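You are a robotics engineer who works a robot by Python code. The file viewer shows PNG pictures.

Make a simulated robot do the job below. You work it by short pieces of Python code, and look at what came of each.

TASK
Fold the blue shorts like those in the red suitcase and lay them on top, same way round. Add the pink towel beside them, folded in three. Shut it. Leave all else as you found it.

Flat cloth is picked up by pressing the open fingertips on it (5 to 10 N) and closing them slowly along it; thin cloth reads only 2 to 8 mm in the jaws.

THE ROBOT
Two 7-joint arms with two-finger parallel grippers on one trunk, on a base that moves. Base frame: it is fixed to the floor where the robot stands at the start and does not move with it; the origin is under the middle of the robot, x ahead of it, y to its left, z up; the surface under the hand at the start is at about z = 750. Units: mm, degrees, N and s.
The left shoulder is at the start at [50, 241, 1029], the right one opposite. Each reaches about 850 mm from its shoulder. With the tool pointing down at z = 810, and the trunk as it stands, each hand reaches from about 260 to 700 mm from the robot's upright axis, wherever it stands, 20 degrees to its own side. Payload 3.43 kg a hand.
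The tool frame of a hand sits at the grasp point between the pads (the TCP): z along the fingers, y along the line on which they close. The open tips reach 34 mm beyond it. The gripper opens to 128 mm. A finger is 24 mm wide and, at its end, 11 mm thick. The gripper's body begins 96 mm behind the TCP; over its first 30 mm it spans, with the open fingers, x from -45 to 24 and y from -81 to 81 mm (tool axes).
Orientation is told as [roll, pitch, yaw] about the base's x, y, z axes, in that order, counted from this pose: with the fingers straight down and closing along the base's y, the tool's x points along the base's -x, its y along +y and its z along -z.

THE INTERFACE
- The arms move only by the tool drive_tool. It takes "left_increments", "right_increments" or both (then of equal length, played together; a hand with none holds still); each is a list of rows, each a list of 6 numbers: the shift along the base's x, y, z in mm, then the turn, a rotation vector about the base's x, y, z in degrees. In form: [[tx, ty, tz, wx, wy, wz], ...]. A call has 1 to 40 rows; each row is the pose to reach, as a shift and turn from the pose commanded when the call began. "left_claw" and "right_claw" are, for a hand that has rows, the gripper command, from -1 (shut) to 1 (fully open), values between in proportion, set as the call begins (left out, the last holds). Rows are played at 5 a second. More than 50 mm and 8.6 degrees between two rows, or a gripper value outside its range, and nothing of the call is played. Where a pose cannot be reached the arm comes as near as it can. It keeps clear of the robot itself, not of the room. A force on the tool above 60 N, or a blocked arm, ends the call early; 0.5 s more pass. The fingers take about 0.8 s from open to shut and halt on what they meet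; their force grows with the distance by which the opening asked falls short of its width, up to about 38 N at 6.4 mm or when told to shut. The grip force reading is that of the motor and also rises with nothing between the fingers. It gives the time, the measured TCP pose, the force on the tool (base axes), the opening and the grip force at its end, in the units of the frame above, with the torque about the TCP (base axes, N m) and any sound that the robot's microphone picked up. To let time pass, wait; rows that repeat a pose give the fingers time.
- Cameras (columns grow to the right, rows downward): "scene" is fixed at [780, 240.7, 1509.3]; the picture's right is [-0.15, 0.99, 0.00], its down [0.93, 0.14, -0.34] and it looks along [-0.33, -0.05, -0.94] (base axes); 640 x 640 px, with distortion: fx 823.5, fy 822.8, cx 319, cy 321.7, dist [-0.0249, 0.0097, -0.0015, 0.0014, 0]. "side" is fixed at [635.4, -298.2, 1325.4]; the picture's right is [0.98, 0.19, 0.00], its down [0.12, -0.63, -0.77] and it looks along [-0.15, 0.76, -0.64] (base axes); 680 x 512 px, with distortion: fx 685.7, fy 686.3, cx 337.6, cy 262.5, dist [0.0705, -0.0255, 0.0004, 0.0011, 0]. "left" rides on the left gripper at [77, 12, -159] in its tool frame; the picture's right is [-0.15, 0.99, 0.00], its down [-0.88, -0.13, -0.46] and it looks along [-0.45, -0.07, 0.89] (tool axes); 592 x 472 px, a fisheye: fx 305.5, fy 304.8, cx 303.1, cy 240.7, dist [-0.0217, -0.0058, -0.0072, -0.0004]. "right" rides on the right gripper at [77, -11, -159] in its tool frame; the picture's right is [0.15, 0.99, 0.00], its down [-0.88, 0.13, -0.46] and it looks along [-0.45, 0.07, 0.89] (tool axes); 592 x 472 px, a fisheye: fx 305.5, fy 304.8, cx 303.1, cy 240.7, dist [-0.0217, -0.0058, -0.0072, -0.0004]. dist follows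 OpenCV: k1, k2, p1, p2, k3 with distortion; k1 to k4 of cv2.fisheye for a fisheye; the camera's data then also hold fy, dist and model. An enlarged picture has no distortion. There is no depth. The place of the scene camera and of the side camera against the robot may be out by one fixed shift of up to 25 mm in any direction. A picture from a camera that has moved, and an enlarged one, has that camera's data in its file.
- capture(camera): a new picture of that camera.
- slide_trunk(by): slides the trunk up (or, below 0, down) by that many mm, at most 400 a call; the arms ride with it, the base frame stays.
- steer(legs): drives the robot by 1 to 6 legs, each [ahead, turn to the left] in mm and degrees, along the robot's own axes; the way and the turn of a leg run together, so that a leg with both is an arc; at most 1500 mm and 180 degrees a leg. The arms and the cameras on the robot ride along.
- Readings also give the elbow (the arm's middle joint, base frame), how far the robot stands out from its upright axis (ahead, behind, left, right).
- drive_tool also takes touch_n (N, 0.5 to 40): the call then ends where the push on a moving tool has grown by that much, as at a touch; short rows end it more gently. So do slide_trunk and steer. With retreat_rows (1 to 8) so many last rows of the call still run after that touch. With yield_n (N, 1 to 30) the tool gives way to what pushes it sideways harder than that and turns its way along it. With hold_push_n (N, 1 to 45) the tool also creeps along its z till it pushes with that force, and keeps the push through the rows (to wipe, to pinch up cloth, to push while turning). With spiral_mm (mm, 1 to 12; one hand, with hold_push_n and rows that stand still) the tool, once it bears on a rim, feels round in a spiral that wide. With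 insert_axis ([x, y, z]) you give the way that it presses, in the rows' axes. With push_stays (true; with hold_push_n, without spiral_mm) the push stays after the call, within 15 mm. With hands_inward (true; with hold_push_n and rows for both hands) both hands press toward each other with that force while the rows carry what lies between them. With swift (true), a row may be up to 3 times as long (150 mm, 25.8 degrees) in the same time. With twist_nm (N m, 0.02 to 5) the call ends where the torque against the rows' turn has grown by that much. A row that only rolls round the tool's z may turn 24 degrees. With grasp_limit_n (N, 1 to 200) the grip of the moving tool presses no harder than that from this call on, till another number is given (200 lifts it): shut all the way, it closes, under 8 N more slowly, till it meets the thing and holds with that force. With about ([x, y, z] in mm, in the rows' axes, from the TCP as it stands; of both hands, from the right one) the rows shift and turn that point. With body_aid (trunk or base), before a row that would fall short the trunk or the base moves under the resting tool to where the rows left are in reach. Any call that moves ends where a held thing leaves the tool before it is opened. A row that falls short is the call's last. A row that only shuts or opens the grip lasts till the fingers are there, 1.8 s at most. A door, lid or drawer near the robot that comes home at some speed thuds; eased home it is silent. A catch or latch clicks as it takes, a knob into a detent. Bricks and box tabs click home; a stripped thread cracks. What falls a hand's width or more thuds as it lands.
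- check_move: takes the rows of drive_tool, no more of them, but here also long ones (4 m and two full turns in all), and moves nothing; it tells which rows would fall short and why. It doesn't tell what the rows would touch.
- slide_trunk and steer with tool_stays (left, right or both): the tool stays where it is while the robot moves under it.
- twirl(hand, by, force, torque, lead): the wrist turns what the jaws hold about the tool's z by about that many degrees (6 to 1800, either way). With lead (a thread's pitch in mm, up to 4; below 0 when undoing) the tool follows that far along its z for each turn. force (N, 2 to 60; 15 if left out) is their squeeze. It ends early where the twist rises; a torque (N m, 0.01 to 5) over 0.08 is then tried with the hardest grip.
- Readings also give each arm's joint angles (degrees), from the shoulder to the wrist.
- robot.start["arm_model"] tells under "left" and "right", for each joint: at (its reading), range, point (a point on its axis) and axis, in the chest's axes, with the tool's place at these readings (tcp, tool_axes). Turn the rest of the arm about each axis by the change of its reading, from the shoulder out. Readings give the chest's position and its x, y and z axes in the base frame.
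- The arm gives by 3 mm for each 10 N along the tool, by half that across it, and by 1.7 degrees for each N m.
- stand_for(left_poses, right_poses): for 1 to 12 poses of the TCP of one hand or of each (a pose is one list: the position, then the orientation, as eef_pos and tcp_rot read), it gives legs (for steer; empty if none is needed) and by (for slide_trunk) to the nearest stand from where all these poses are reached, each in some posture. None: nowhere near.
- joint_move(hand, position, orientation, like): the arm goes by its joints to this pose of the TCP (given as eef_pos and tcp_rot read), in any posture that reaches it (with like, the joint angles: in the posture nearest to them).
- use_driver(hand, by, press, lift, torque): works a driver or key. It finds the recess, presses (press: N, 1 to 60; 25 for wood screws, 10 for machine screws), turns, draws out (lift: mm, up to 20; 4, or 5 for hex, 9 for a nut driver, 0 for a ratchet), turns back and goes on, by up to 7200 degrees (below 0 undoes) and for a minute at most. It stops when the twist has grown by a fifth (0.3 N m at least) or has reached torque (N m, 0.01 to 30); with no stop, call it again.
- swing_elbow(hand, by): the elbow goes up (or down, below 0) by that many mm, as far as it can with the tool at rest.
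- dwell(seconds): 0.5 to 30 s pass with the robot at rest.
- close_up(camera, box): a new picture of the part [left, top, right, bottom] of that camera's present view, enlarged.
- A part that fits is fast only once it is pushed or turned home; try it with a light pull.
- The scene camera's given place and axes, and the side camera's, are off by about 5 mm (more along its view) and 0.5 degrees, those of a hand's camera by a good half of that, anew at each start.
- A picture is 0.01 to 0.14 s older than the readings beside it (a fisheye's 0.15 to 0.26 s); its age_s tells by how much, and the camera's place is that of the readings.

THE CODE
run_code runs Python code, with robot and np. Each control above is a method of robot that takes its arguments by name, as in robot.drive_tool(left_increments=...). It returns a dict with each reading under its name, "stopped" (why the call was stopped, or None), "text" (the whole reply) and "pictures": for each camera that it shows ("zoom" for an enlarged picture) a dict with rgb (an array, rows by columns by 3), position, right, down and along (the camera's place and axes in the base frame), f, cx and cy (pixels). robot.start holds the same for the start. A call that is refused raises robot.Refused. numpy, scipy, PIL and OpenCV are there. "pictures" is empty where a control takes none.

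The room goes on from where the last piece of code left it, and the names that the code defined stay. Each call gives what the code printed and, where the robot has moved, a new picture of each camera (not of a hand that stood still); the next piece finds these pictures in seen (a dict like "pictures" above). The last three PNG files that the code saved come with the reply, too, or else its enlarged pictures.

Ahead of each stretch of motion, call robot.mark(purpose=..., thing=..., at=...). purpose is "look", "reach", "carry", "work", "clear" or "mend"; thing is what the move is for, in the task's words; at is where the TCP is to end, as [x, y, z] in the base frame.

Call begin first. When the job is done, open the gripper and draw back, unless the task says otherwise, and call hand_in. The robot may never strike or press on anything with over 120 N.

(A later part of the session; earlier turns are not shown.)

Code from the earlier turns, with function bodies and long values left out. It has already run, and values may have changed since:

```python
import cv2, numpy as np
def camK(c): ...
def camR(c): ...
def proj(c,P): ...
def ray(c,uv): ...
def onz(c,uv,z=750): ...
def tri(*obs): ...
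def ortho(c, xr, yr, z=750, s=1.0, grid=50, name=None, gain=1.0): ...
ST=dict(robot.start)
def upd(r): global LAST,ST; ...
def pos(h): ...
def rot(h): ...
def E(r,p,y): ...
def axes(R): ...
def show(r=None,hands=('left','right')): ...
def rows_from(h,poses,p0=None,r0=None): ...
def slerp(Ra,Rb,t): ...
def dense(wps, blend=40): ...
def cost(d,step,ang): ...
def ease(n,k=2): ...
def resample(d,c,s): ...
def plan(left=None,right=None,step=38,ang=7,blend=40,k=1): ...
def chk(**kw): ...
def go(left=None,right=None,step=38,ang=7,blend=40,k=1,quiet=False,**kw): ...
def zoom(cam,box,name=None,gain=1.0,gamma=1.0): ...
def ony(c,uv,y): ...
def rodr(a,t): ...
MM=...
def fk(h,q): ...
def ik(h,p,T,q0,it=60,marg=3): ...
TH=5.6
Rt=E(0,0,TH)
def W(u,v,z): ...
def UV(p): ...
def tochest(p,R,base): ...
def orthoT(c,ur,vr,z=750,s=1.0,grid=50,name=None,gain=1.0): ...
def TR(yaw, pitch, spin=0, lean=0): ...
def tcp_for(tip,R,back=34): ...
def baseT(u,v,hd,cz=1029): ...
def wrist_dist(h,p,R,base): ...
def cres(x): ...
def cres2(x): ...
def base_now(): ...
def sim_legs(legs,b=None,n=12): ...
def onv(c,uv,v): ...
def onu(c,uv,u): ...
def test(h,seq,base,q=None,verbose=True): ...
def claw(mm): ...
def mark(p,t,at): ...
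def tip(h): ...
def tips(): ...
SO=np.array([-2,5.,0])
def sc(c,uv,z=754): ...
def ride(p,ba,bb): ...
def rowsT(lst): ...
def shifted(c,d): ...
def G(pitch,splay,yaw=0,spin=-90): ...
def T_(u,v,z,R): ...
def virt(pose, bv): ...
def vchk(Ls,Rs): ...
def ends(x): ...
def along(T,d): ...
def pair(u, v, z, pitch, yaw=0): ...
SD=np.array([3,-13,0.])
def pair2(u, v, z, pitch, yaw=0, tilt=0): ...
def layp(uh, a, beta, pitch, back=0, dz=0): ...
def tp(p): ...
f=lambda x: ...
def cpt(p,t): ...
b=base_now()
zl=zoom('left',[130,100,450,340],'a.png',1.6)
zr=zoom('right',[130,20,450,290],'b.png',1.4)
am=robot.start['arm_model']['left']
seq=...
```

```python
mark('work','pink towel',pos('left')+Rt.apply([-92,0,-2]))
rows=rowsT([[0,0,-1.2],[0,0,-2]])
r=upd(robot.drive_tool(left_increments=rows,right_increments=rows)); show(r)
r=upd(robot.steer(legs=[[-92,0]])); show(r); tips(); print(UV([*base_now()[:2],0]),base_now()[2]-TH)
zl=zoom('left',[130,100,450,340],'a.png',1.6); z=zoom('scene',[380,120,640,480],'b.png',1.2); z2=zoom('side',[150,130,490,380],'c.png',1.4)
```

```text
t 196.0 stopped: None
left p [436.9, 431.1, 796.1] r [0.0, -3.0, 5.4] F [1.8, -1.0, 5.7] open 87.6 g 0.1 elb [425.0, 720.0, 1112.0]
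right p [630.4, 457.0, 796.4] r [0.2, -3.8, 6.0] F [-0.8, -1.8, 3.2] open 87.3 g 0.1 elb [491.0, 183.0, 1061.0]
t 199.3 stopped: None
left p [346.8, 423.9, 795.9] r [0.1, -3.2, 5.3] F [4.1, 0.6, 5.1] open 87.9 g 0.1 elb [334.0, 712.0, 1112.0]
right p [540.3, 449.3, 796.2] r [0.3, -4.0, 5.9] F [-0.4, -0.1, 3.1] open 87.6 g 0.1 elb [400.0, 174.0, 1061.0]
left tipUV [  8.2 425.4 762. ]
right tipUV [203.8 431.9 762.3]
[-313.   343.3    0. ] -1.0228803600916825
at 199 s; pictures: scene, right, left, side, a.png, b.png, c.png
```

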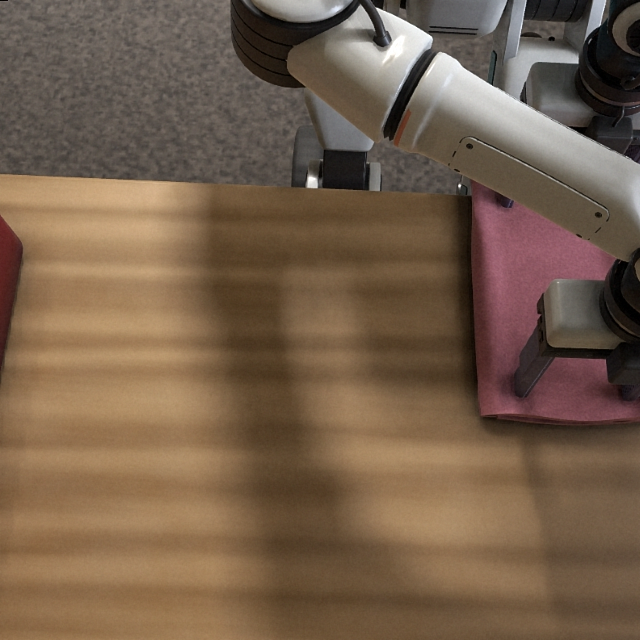

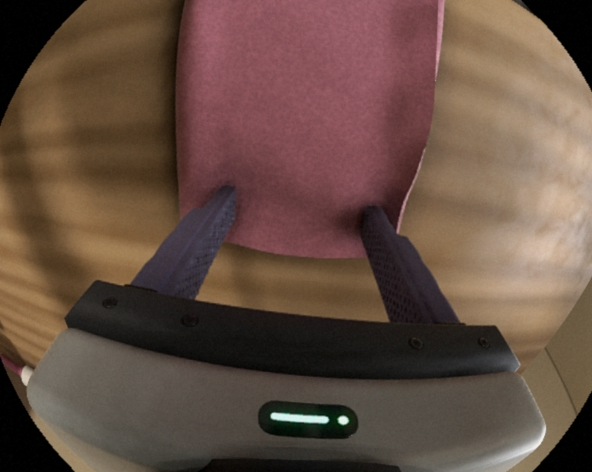

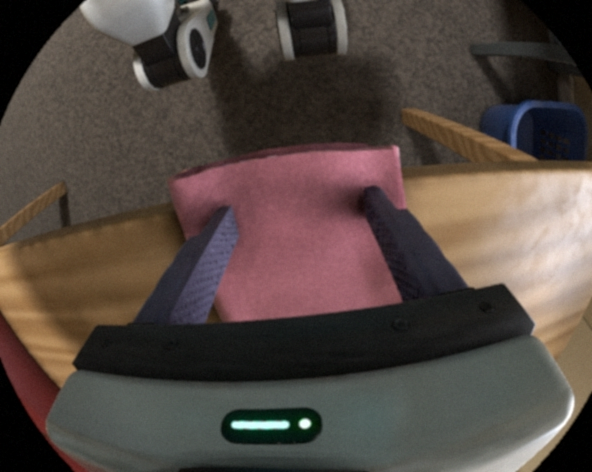

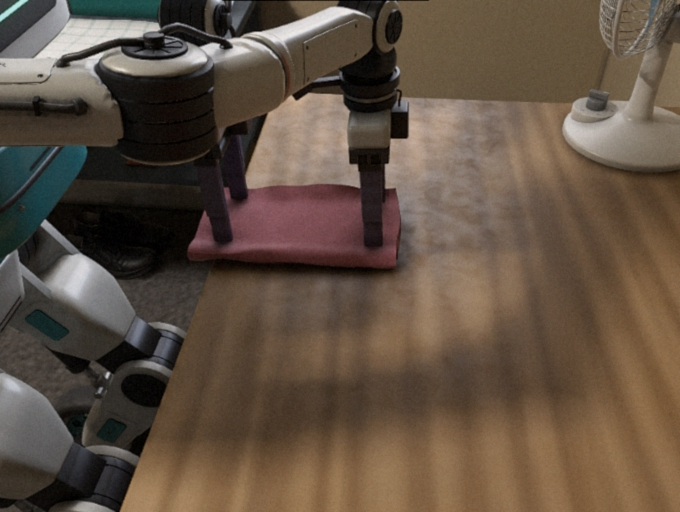

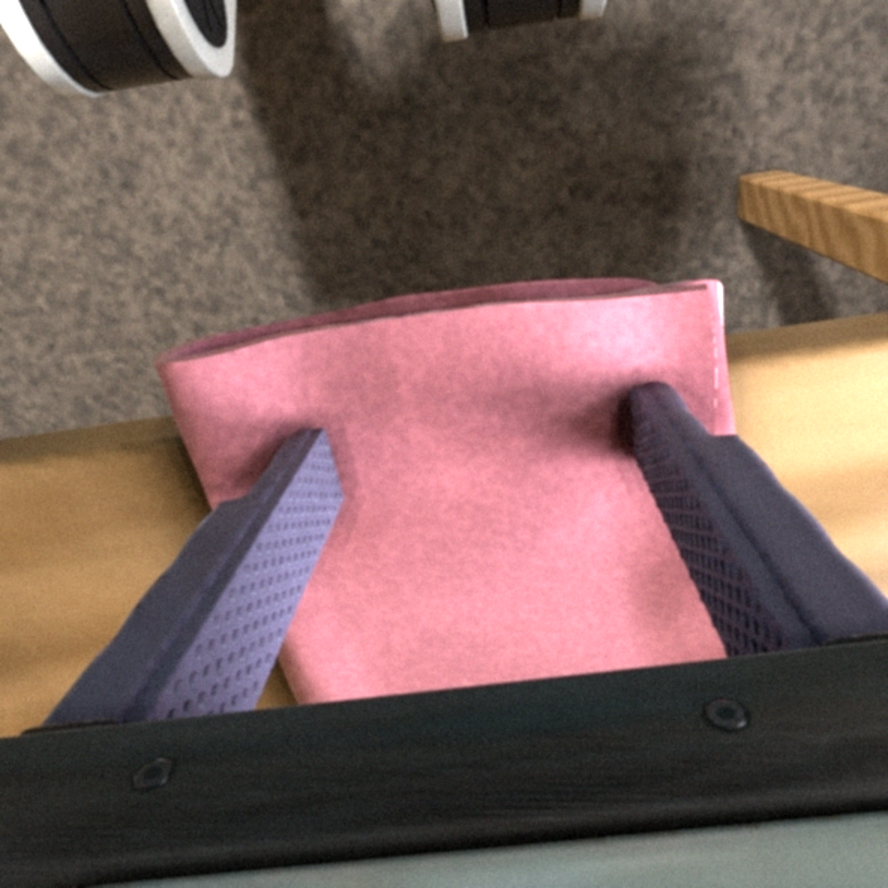

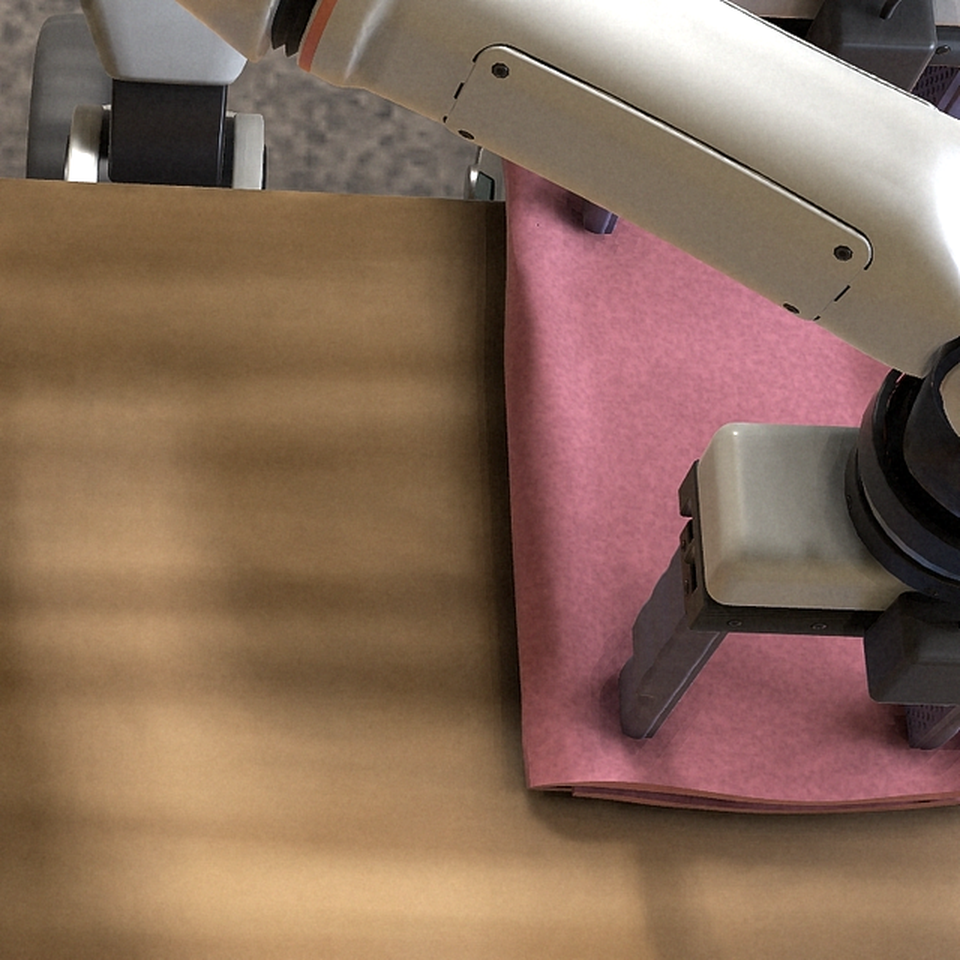

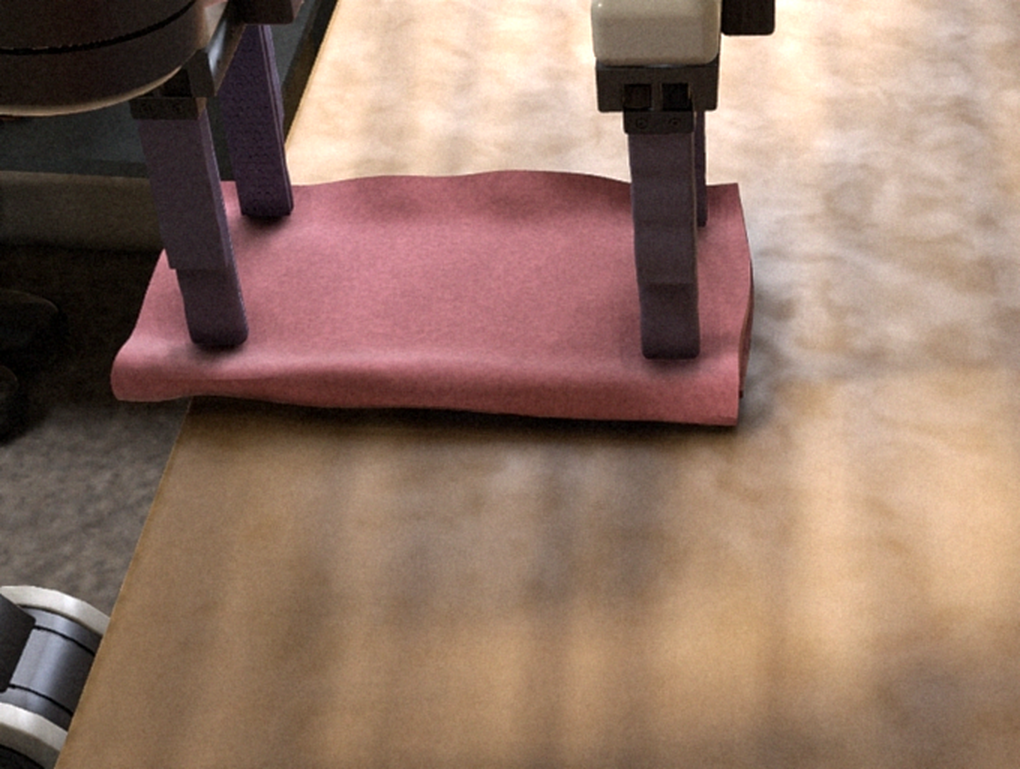

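```python
Ls=[T_(8,425,800,TR(0,3)),T_(15,425,860,TR(0,12,-20))]
Rs=[T_(204,430,800,TR(0,4)),T_(200,330,860,TR(0,4)),T_(150,170,910,TR(0,4)),T_(80,70,930,TR(0,4))]
p=plan(Ls,Rs,38,7,30,1)
print(len(p['left_increments']),robot.check_move(**p)['text'])
mark('clear','pink towel',Rs[-1][0])
go(left=Ls,right=Rs,blend=30); tips()
mark('reach','pink towel',pos('left')+Rt.apply([-240,0,0]))
r=upd(robot.steer(legs=[[-240,0]])); show(r); tips(); b=base_now(); print(UV([*b[:2],0]),b[2]-TH)
z=zoom('scene',[380,120,640,480],'b.png',1.2); z2=zoom('side',[150,130,490,380],'c.png',1.4)
```

```text
13 every row is in reach
t 202.3 stopped: None
left p [348.3, 424.1, 893.2] r [-4.1, -11.2, 25.9] F [0.0, 1.0, -1.4] open 88.2 g 0.0 elb [317.0, 715.0, 1174.0]
right p [451.9, 77.5, 964.3] r [0.1, -4.1, 5.6] F [-1.4, -0.2, -0.5] open 87.9 g 0.1 elb [288.0, -174.0, 1119.0]
left tipUV [ 14.9 425.4 859.9]
right tipUV [ 79.6  70.4 930.4]
t 204.3 stopped: None
left p [114.2, 404.8, 893.1] r [-4.1, -11.2, 25.7] F [1.3, 0.5, -1.4] open 88.2 g 0.0 elb [83.0, 696.0, 1174.0]
right p [217.5, 58.3, 964.0] r [0.0, -4.0, 5.4] F [-1.0, 0.3, -0.5] open 87.9 g 0.0 elb [54.0, -192.0, 1120.0]
left tipUV [-220.   429.   859.8]
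right tipUV [-155.7   74.1  930.1]
[-548.   347.6    0. ] -1.103297648721882
at 204 s; pictures: scene, right, left, side, b.png, c.png
```

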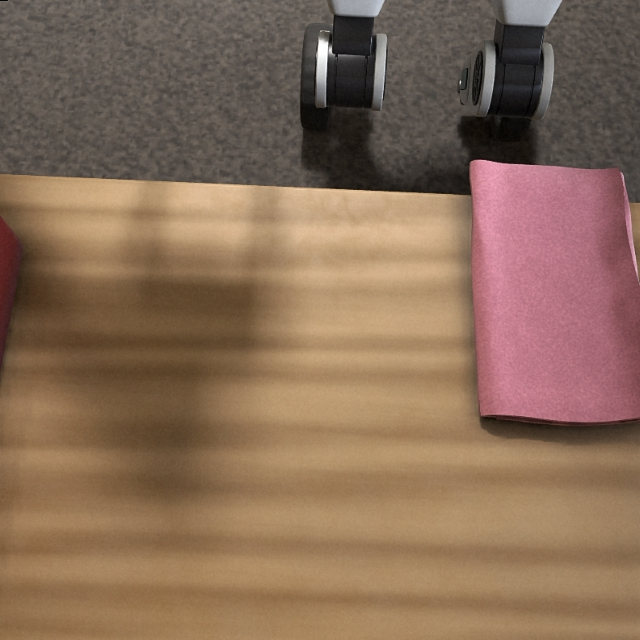

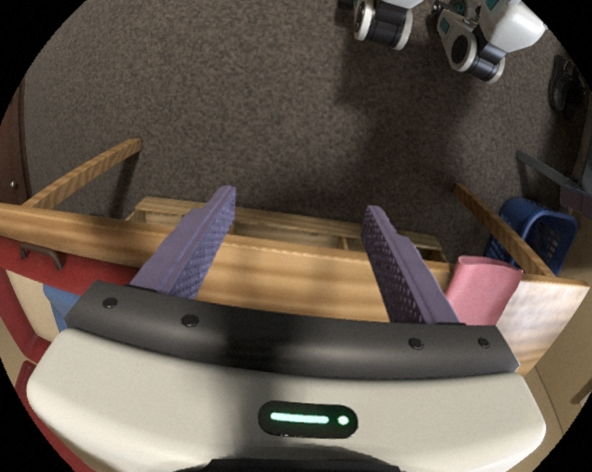

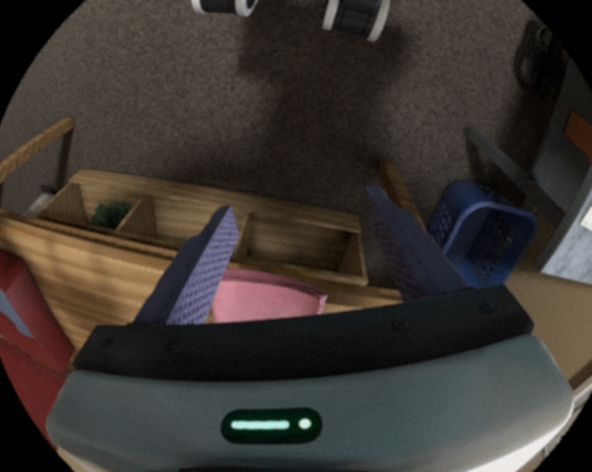

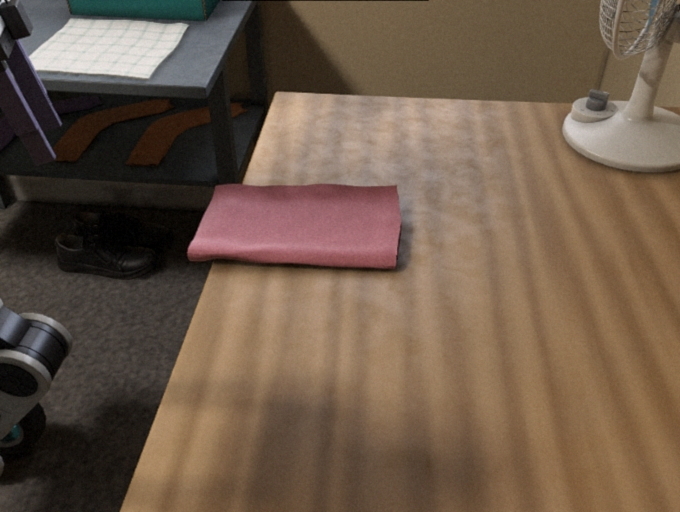

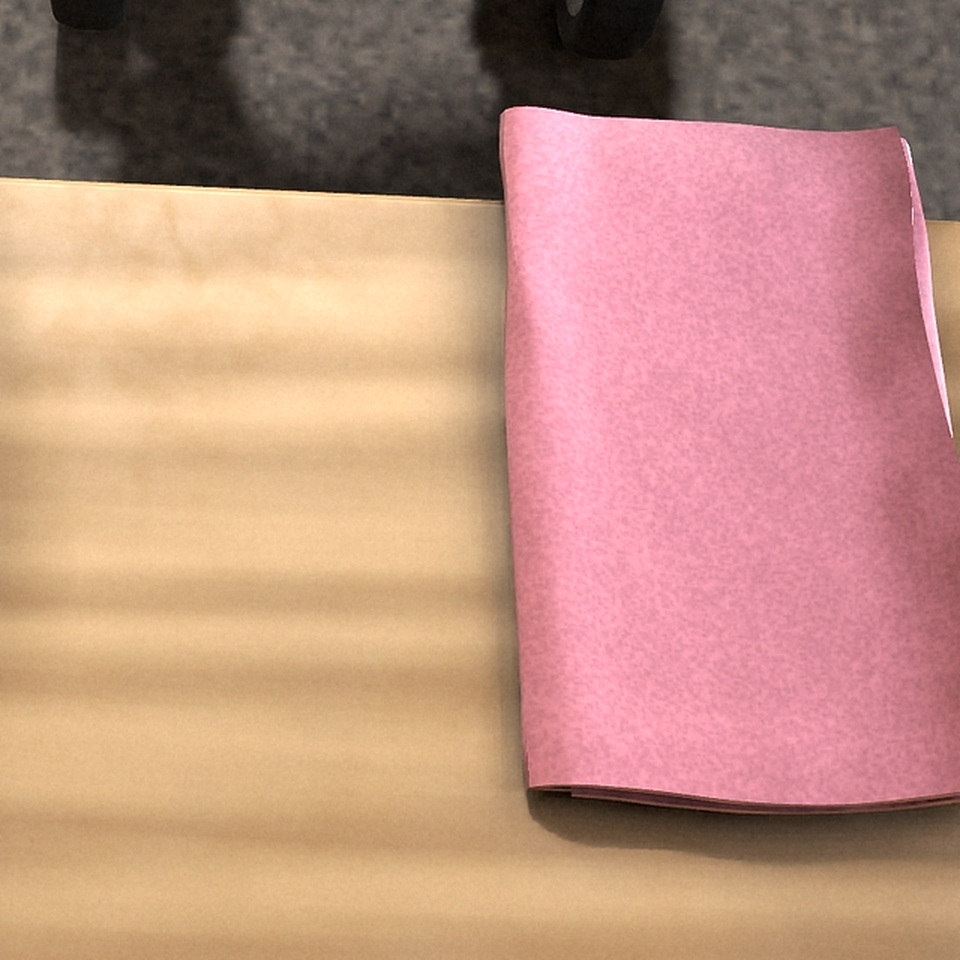

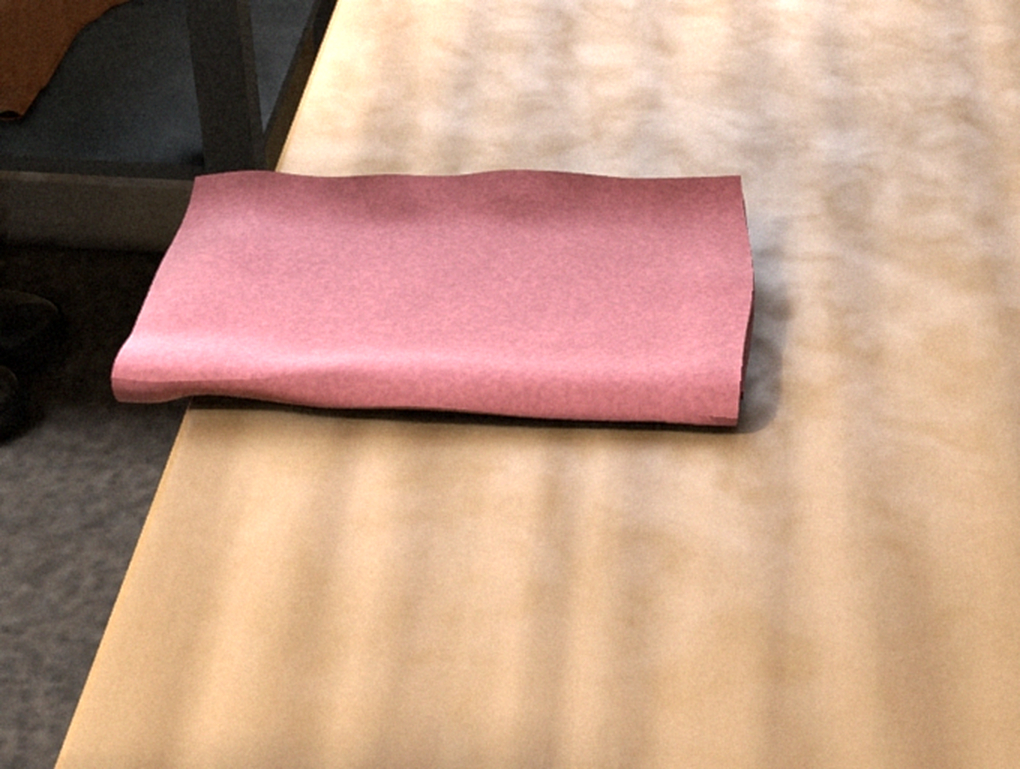

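```python
for n,p_,zz in (('near right',(503,112),763),('near mid',(700,122),762),('near left',(900,130),765),('far right',(530,788),760),('far mid',(780,803),762),('tbl',(490,202),751),('tbl',(950,221),751)):
    print(n,np.round(sc(z,np.array(p_)/1.5,zz),1))
Ls=[T_(-170,425,850,G(25,0,0,-15)),T_(-110,420,815,G(50,0,0,-62)),T_(-70,416,772,G(70,0)),T_(-52,416,766,G(70,0))]
p=plan(Ls,None,38,8,30,1); print(len(p['left_increments']),robot.check_move(**p)['text'])
print(vchk(Ls+[T_(-5,416,756,G(70,0)),T_(0,414,900,G(60,0)),T_(20,414,1100,G(50,0))],None))
```

```text
near right [[-33.1 337.4 763. ]]
near mid [[-33.5 414.1 762. ]]
near left [[-32.5 490.4 765. ]]
far right [[234.8 345.8 760. ]]
far mid [[235.7 432.2 762. ]]
tbl [[  0.1 334.2 751. ]]
tbl [[ -1.7 512.5 751. ]]
17 every row is in reach
every row is in reach
at 204 s; pictures: scene, side
```

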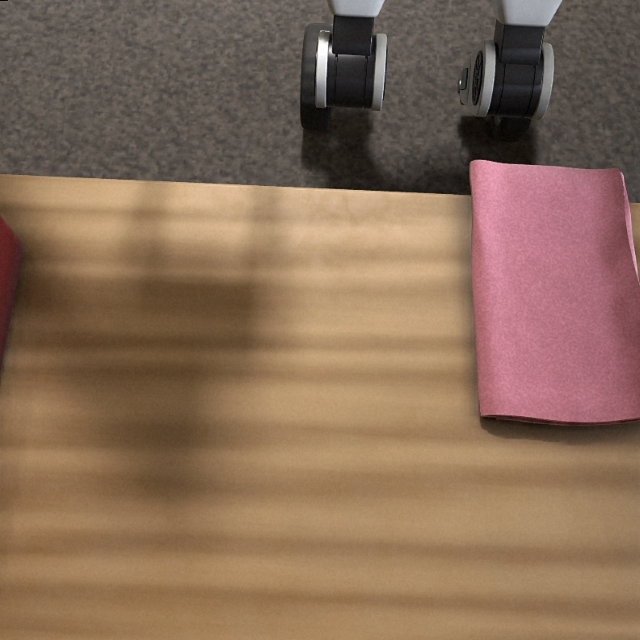

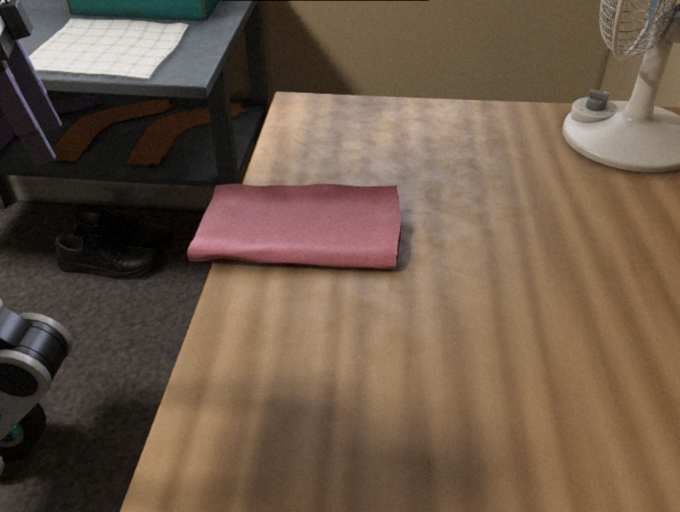

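```python
Ls=[T_(-170,425,850,G(25,0,0,-15)),T_(-112,420,812,G(50,0,0,-62)),T_(-62,416,768,G(70,0,1.5)),T_(-6,416,756.5,G(70,0,1.5))]
mark('reach','pink towel',Ls[-1][0])
go(left=Ls,step=34,ang=8,blend=25,k=2,left_claw=claw(70)); tips()
z2=zoom('side',[100,130,440,380],'c.png',1.4); zl=zoom('left',[130,60,470,340],'a.png',1.4)
```

```text
t 208.6 stopped: None
left p [303.5, 409.5, 768.1] r [69.9, 0.1, -82.8] F [2.3, -2.7, -0.2] open 70.2 g 0.0 elb [143.0, 556.0, 1087.0]
left tipUV [ -6.2 416.1 756.4]
right tipUV [-156.2   74.1  929.8]
at 209 s; pictures: scene, left, side, c.png, a.png
```

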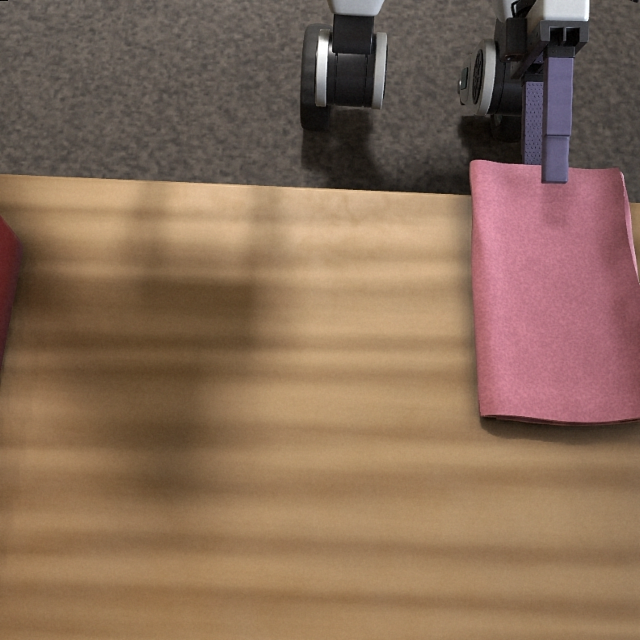

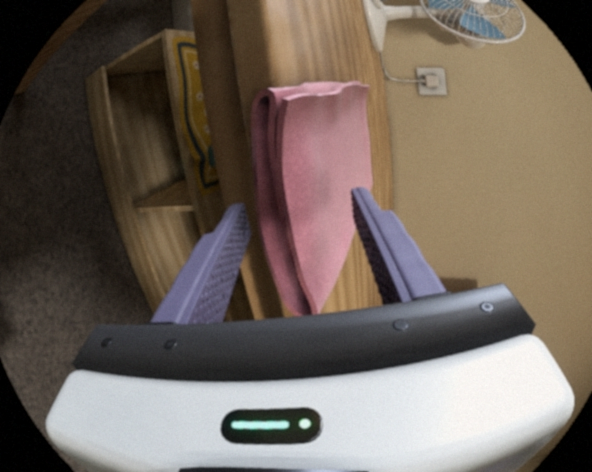

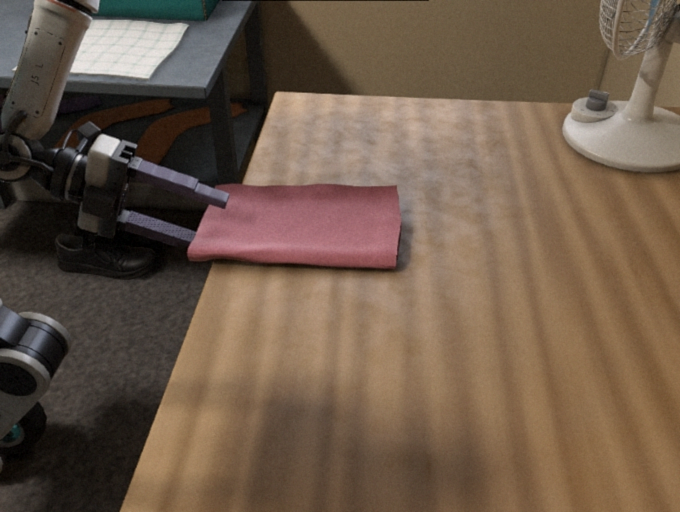

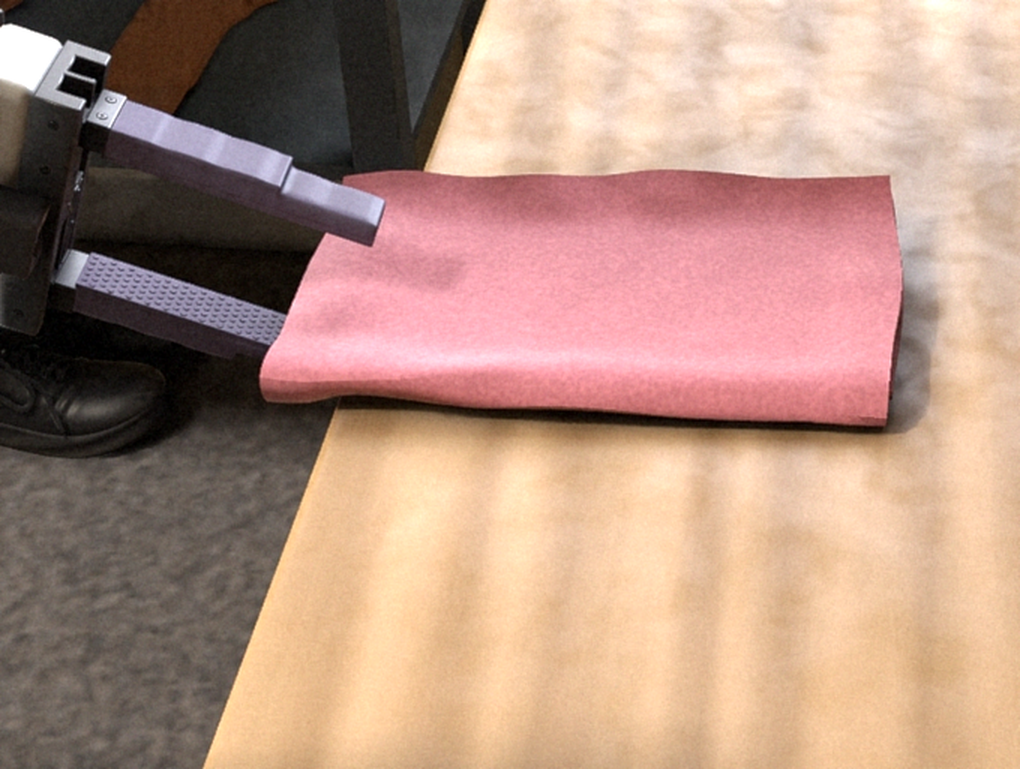

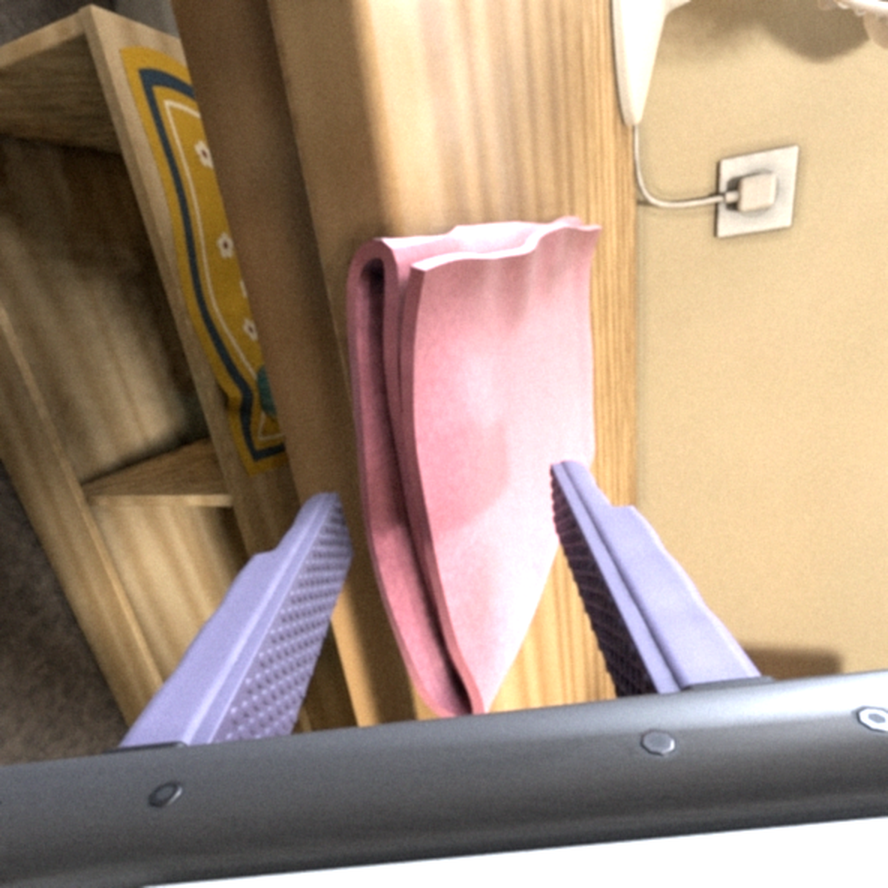

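```python
zs=zoom('scene',[280,0,580,150],'a.png',1.6)
zd=zoom('side',[0,280,200,512],'b.png',1.8)
zr=zoom('right',[300,0,592,130],'c.png',1.6)
print(LAST['text'])
```

```text
time_s: 208.6
left_eef_pos: [303.5, 409.5, 768.1]
left_tcp_rot: [69.9, 0.1, -82.8]
left_ft_force: [2.3, -2.7, -0.2]
left_torque: [0.07, -0.03, -0.16]
left_opening: 70.2
left_finger_force: 0.0
left_joint angles: [93.6, 1.2, -144.3, 111.5, 14.8, -92.6, 57.4]
left_elbow: [143.0, 556.0, 1087.0]
right_eef_pos: [217.0, 58.3, 963.7]
right_tcp_rot: [-0.1, -4.0, 5.4]
right_ft_force: [-0.2, 1.2, 0.1]
right_torque: [-0.13, 0.11, -0.03]
right_opening: 87.9
right_finger_force: 0.0
right_joint angles: [102.5, 61.3, -81.9, 117.8, -78.9, 101.8, -123.0]
right_elbow: [53.0, -193.0, 1122.0]
left joints allow a turn about the tool's z of: [230.0, -210.0]
trunk travel left (down, up): [-251.0, 150.0]
robot x, y, heading: [-199.4, 294.2, 4.6]
stands out: [560.0, 280.0, 300.0, 570.0]
chest position: [-197.8, 292.4, 1083.8]
chest axes: [[0.9969, 0.0784, 0.0001], [-0.0784, 0.9969, 0.0], [-0.0001, 0.0, 1.0]]
at 209 s; pictures: a.png, b.png, c.png
```

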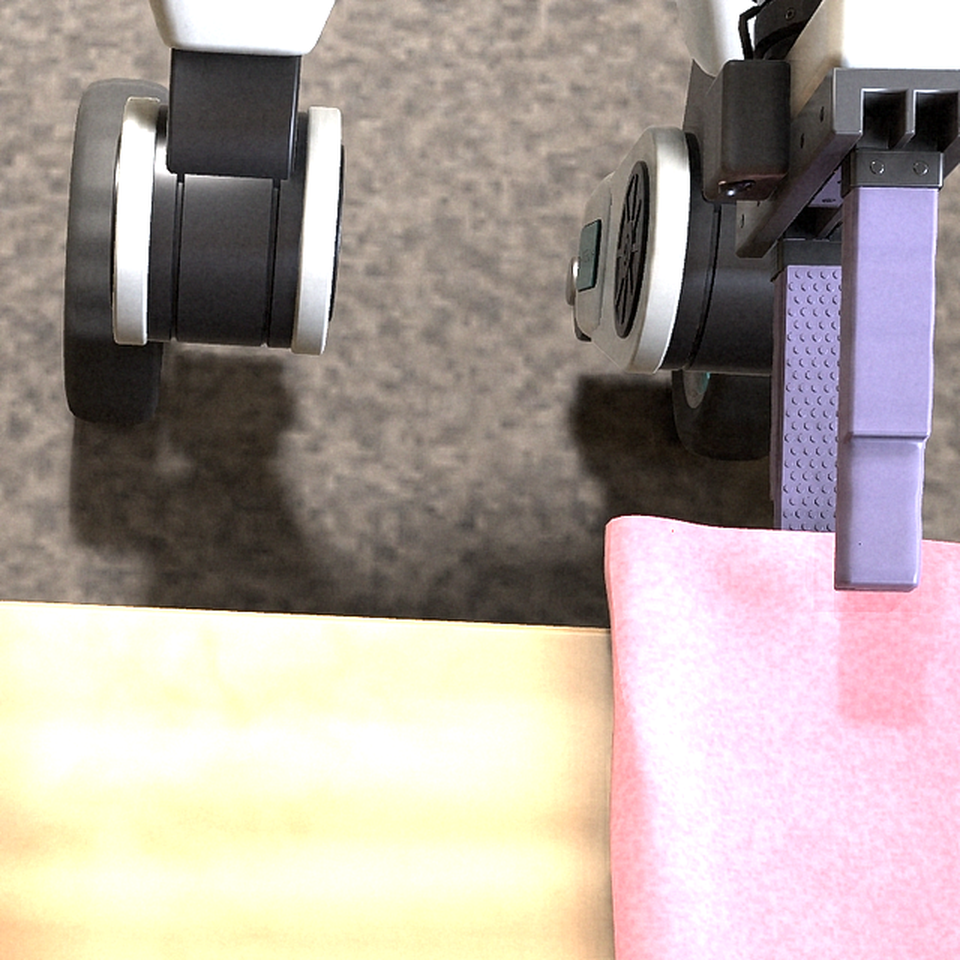

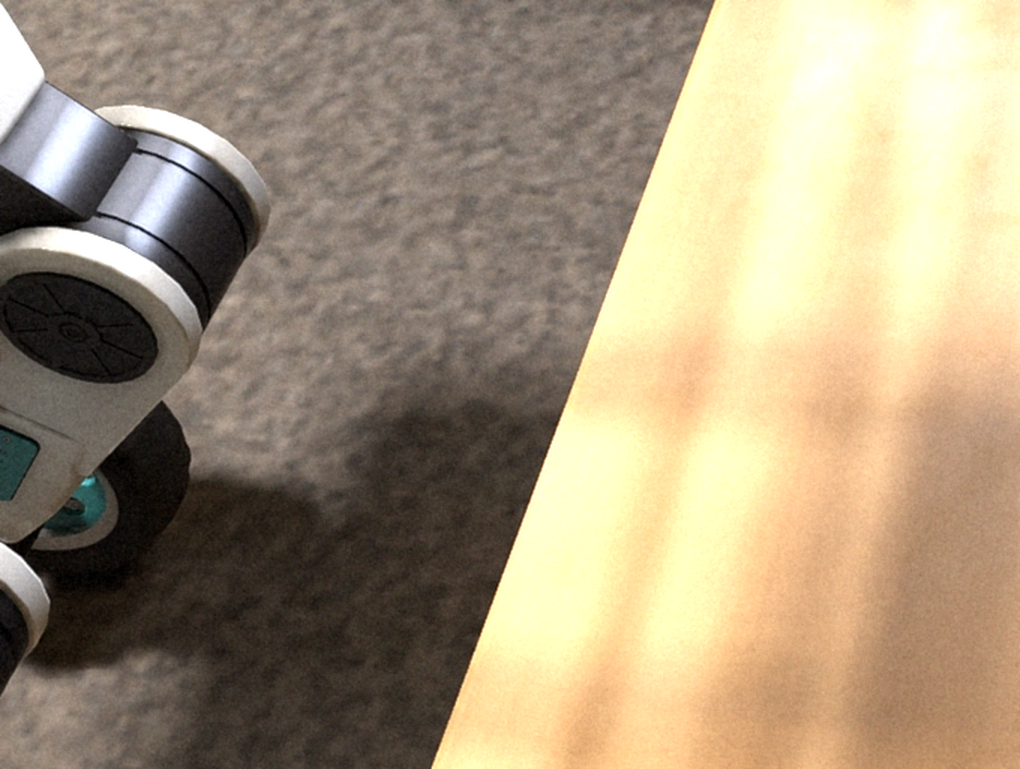

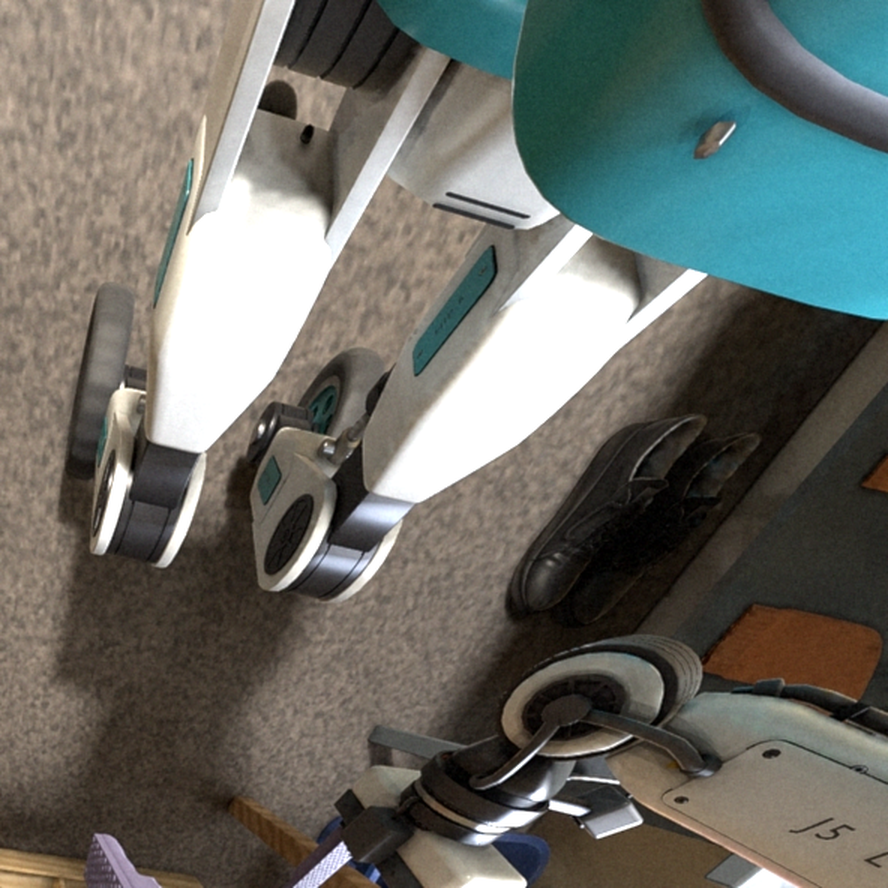

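```python
p,res=tri((shifted(zs,SO),np.array((628,250))/1.5),(shifted(zd,SD),np.array((75,333))/1.5),(zr,np.array((287,541))/1.5))
print('knee hub inner',UV(p).round(),res.round(1)); bu=UV([*b[:2],0]); print('rel',(UV(p)-bu).round())
zk=p[2]
for n,q in (('R knee outer front',(118,343)),('R knee inner front',(325,352)),('L knee inner front',(650,372))):
    print(n,(sc(zs,np.array(q)/1.5,zk+15)[0]-bu).round())
print('R wheel front',(sc(zs,np.array((70,415))/1.5,100)[0]-bu).round(),'rear',(sc(zs,np.array((80,85))/1.5,100)[0]-bu).round())
q0=np.array(ST['left_joint angles'])
seq=[T_(0,414,900,G(60,0)),T_(60,414,1020,G(45,0)),T_(80,416,1130,G(35,0))]
for cz in (1084,1200):
    print(cz); o=test('left',seq,baseT(-548,347,-1,cz))
lay=[T_(370,-550,1120,G(35,0)),T_(385,-550,990,G(35,0)),T_(330,-550,900,G(35,0)),T_(240,-550,820,G(30,0)),T_(180,-550,785,G(28,0))]
for bs in ((-250,-300,-30,1200),(-250,-300,-15,1200),(-280,-400,0,1200),(-330,-500,0,1200),(-330,-600,0,1200)):
    print(bs); test('left',lay,baseT(*bs),o[-1][0])
```

```text
knee hub inner [-411.  412.  397.] [0.3 7.1 6.8]
rel [137.  64. 397.]
R knee outer front [ 216. -188.  412.]
R knee inner front [216. -86. 412.]
L knee inner front [218.  72. 412.]
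R wheel front [  57. -228.  100.] rear [-193. -237.  100.]
1084
left [-29. 414. 917.] err 0.0 [ 121.   14. -130.  125.   39.  -75.   40.] elbow [-226.  642. 1231.] wristC [313.  72. -49.]
left [  36.  414. 1044.] err 0.0 [ 136.   18. -123.  100.   84.  -58.   -6.] elbow [-276.  665. 1291.] wristC [416.  74. 127.]
left [  60.  416. 1158.] err 0.1 [ 137.   13. -115.   69.  109.  -74.  -38.] elbow [-276.  634. 1301.] wristC [472.  77. 267.]
1200
left [-29. 414. 917.] err 0.0 [ 104.    7. -139.  117.   24.  -79.   50.] elbow [-190.  607. 1261.] wristC [ 313.   72. -165.]
left [  36.  414. 1044.] err 0.2 [ 127.   14. -132.  105.   66.  -52.   14.] elbow [-241.  643. 1372.] wristC [416.  74.  11.]
left [  60.  416. 1158.] err 0.1 [ 133.   15. -124.   85.  102.  -60.  -24.] elbow [-263.  646. 1399.] wristC [472.  77. 151.]
(-250, -300, -30, 1200)
left [ 350. -550. 1148.] err 0.0 [ 127.   -2. -129.   61.  106.  -73.   -7.] elbow [ 123. -266. 1374.] wristC [528.  16. 141.]
left [ 365. -550. 1018.] err 0.1 [ 116.   -3. -136.   65.   99.  -62.    3.] elbow [ 146. -283. 1322.] wristC [541.  24.  11.]
left [ 310. -550.  928.] err 0.0 [ 111.   -8. -141.   74.   93.  -56.   21.] elbow [ 137. -309. 1297.] wristC [493.  -4. -79.]
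left [ 223. -550.  849.] err 0.0 [ 106.  -14. -142.   79.   90.  -54.   34.] elbow [ 122. -338. 1266.] wristC [ 432.  -39. -146.]
left [ 164. -550.  815.] err 0.1 [ 103.  -19. -142.   81.   88.  -54.   43.] elbow [ 104. -357. 1249.] wristC [ 388.  -65. -177.]
(-250, -300, -15, 1200)
left [ 350. -550. 1148.] err 6.5 [107. -20. -90.  34.  71. -85. -22.] elbow [  91. -271. 1282.] wristC [ 508. -113.  139.]
left [ 365. -550. 1018.] err 2.0 [ 91. -20. -90.  34.  58. -78. -18.] elbow [ 103. -274. 1207.] wristC [ 527. -115.   11.]
left [ 310. -550.  928.] err 0.0 [ 83. -17. -96.  49.  52. -79.  -2.] elbow [ 112. -259. 1162.] wristC [ 475. -131.  -79.]
left [ 223. -550.  849.] err 0.0 [  75.  -17. -100.   60.   50.  -81.    9.] elbow [ 104. -257. 1121.] wristC [ 408. -150. -146.]
left [ 164. -550.  815.] err 0.1 [  70.  -18. -103.   64.   48.  -83.   17.] elbow [  92. -262. 1099.] wristC [ 358. -163. -177.]
(-280, -400, 0, 1200)
left [ 350. -550. 1148.] err 14.5 [107. -20. -90.  39.  74. -78. -29.] elbow [  42. -284. 1285.] wristC [ 484. -131.  135.]
left [ 365. -550. 1018.] err 12.3 [ 91. -20. -90.  40.  60. -71. -25.] elbow [  54. -284. 1205.] wristC [ 501. -134.    8.]
left [ 310. -550.  928.] err 0.1 [ 83. -19. -97.  51.  54. -72. -12.] elbow [  55. -278. 1163.] wristC [ 455. -150.  -79.]
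left [ 223. -550.  849.] err 0.0 [  76.  -16. -102.   65.   50.  -76.    1.] elbow [  53. -262. 1124.] wristC [ 385. -150. -146.]
left [ 164. -550.  815.] err 0.1 [  72.  -15. -105.   73.   47.  -78.    9.] elbow [  48. -260. 1104.] wristC [ 333. -150. -177.]
(-330, -500, 0, 1200)
left [ 350. -550. 1148.] err 0.2 [ 116.  -14. -119.   37.  107.  -67.  -40.] elbow [  -9. -350. 1321.] wristC [545. -50. 141.]
left [ 365. -550. 1018.] err 0.3 [ 105.  -14. -127.   40.  101.  -55.  -33.] elbow [  10. -352. 1263.] wristC [560. -50.  11.]
left [ 310. -550.  928.] err 0.2 [ 105.  -13. -136.   61.   91.  -45.   -9.] elbow [  13. -341. 1264.] wristC [505. -50. -79.]
left [ 223. -550.  849.] err 0.1 [ 104.  -15. -141.   76.   83.  -42.   12.] elbow [  11. -351. 1259.] wristC [ 435.  -50. -146.]
left [ 164. -550.  815.] err 0.2 [ 104.  -18. -143.   85.   76.  -42.   26.] elbow [   7. -365. 1256.] wristC [ 383.  -50. -176.]
(-330, -600, 0, 1200)
left [ 350. -550. 1148.] err 0.2 [ 122.    4. -122.   60.  105.  -61.  -38.] elbow [ -11. -352. 1355.] wristC [545.  50. 141.]
left [ 365. -550. 1018.] err 0.1 [ 111.    2. -129.   61.   97.  -48.  -29.] elbow [  14. -361. 1300.] wristC [560.  50.  11.]
left [ 310. -550.  928.] err 0.2 [ 110.    2. -139.   78.   82.  -40.   -4.] elbow [  16. -363. 1294.] wristC [505.  50. -79.]
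left [ 223. -550.  849.] err 0.1 [ 108.    0. -143.   92.   68.  -39.   18.] elbow [  20. -371. 1280.] wristC [ 435.   50. -146.]
left [ 164. -550.  815.] err 0.3 [ 105.   -1. -144.  100.   58.  -42.   31.] elbow [  23. -375. 1266.] wristC [ 383.   50. -176.]
at 209 s; pictures: none, as the robot has not moved
```

```python
for bs in ((-310,-500,-5,1084),(-310,-520,-8,1084)):
    print(bs); test('left',lay,baseT(*bs),test('left',seq,baseT(-548,347,-1,1084),verbose=False)[-1][0])
mark('reach','pink towel',pos('left')+Rt.apply([1.5,0,0]))
r=upd(robot.drive_tool(left_increments=rowsT([[1.5,0,0]]),left_claw=-1)); show(r,['left'])
zl=zoom('left',[130,60,470,340],'a.png',1.4)
print(ST['left_opening'])
if 4<ST['left_opening']<14:
    Ls=[T_(0,416,790,G(68,0,1.5)),T_(40,418,900,G(56,0,1.5)),T_(80,420,1020,G(44,0,1.5)),T_(90,420,1130,G(35,0,1.5))]
    mark('carry','pink towel',Ls[-1][0])
    go(left=Ls,step=30,blend=40,k=2); tips()
    z2=zoom('side',[60,0,460,300],'c.png',1.3)
```

```text
(-310, -500, -5, 1084)
left [ 350. -550. 1148.] err 0.3 [ 126.   -9. -115.   34.  110.  -79.  -45.] elbow [   4. -353. 1255.] wristC [527.  -4. 257.]
left [ 365. -550. 1018.] err 0.1 [ 119.   -4. -121.   53.  103.  -64.  -31.] elbow [  31. -325. 1225.] wristC [542.  -3. 127.]
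left [ 310. -550.  928.] err 0.1 [ 120.   -1. -128.   76.   94.  -55.   -8.] elbow [  31. -309. 1230.] wristC [488.  -7.  37.]
left [ 223. -550.  849.] err 0.0 [ 120.   -3. -131.   93.   88.  -51.   11.] elbow [  31. -317. 1229.] wristC [418. -14. -30.]
left [ 164. -550.  815.] err 0.1 [ 121.   -5. -132.  102.   83.  -50.   23.] elbow [  28. -332. 1228.] wristC [366. -18. -60.]
(-310, -520, -8, 1084)
left [ 350. -550. 1148.] err 0.2 [ 129.    1. -117.   48.  109.  -77.  -40.] elbow [  14. -336. 1274.] wristC [524.  43. 257.]
left [ 365. -550. 1018.] err 0.0 [ 122.    4. -123.   63.  101.  -63.  -27.] elbow [  40. -319. 1240.] wristC [539.  45. 127.]
left [ 310. -550.  928.] err 0.1 [ 123.    6. -130.   84.   91.  -54.   -5.] elbow [  41. -309. 1240.] wristC [485.  38.  37.]
left [ 223. -550.  849.] err 0.0 [ 122.    4. -133.  100.   84.  -51.   14.] elbow [  43. -319. 1235.] wristC [415.  28. -30.]
left [ 164. -550.  815.] err 0.1 [ 121.    1. -134.  109.   79.  -51.   27.] elbow [  42. -334. 1232.] wristC [364.  21. -60.]
t 209.6 stopped: None
left p [305.6, 409.7, 769.6] r [70.1, 0.2, -82.8] F [3.5, -0.9, 4.5] open 7.5 g 38.5 elb [143.0, 564.0, 1082.0]
7.5
t 213.4 stopped: None
left p [409.9, 424.1, 1156.6] r [35.0, -0.4, -83.0] F [2.7, -1.5, 0.3] open 7.2 g 38.1 elb [74.0, 615.0, 1264.0]
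left tipUV [  88.7  419.6 1128.7]
right tipUV [-156.1   74.1  929.9]
at 214 s; pictures: scene, left, side, a.png, c.png
```

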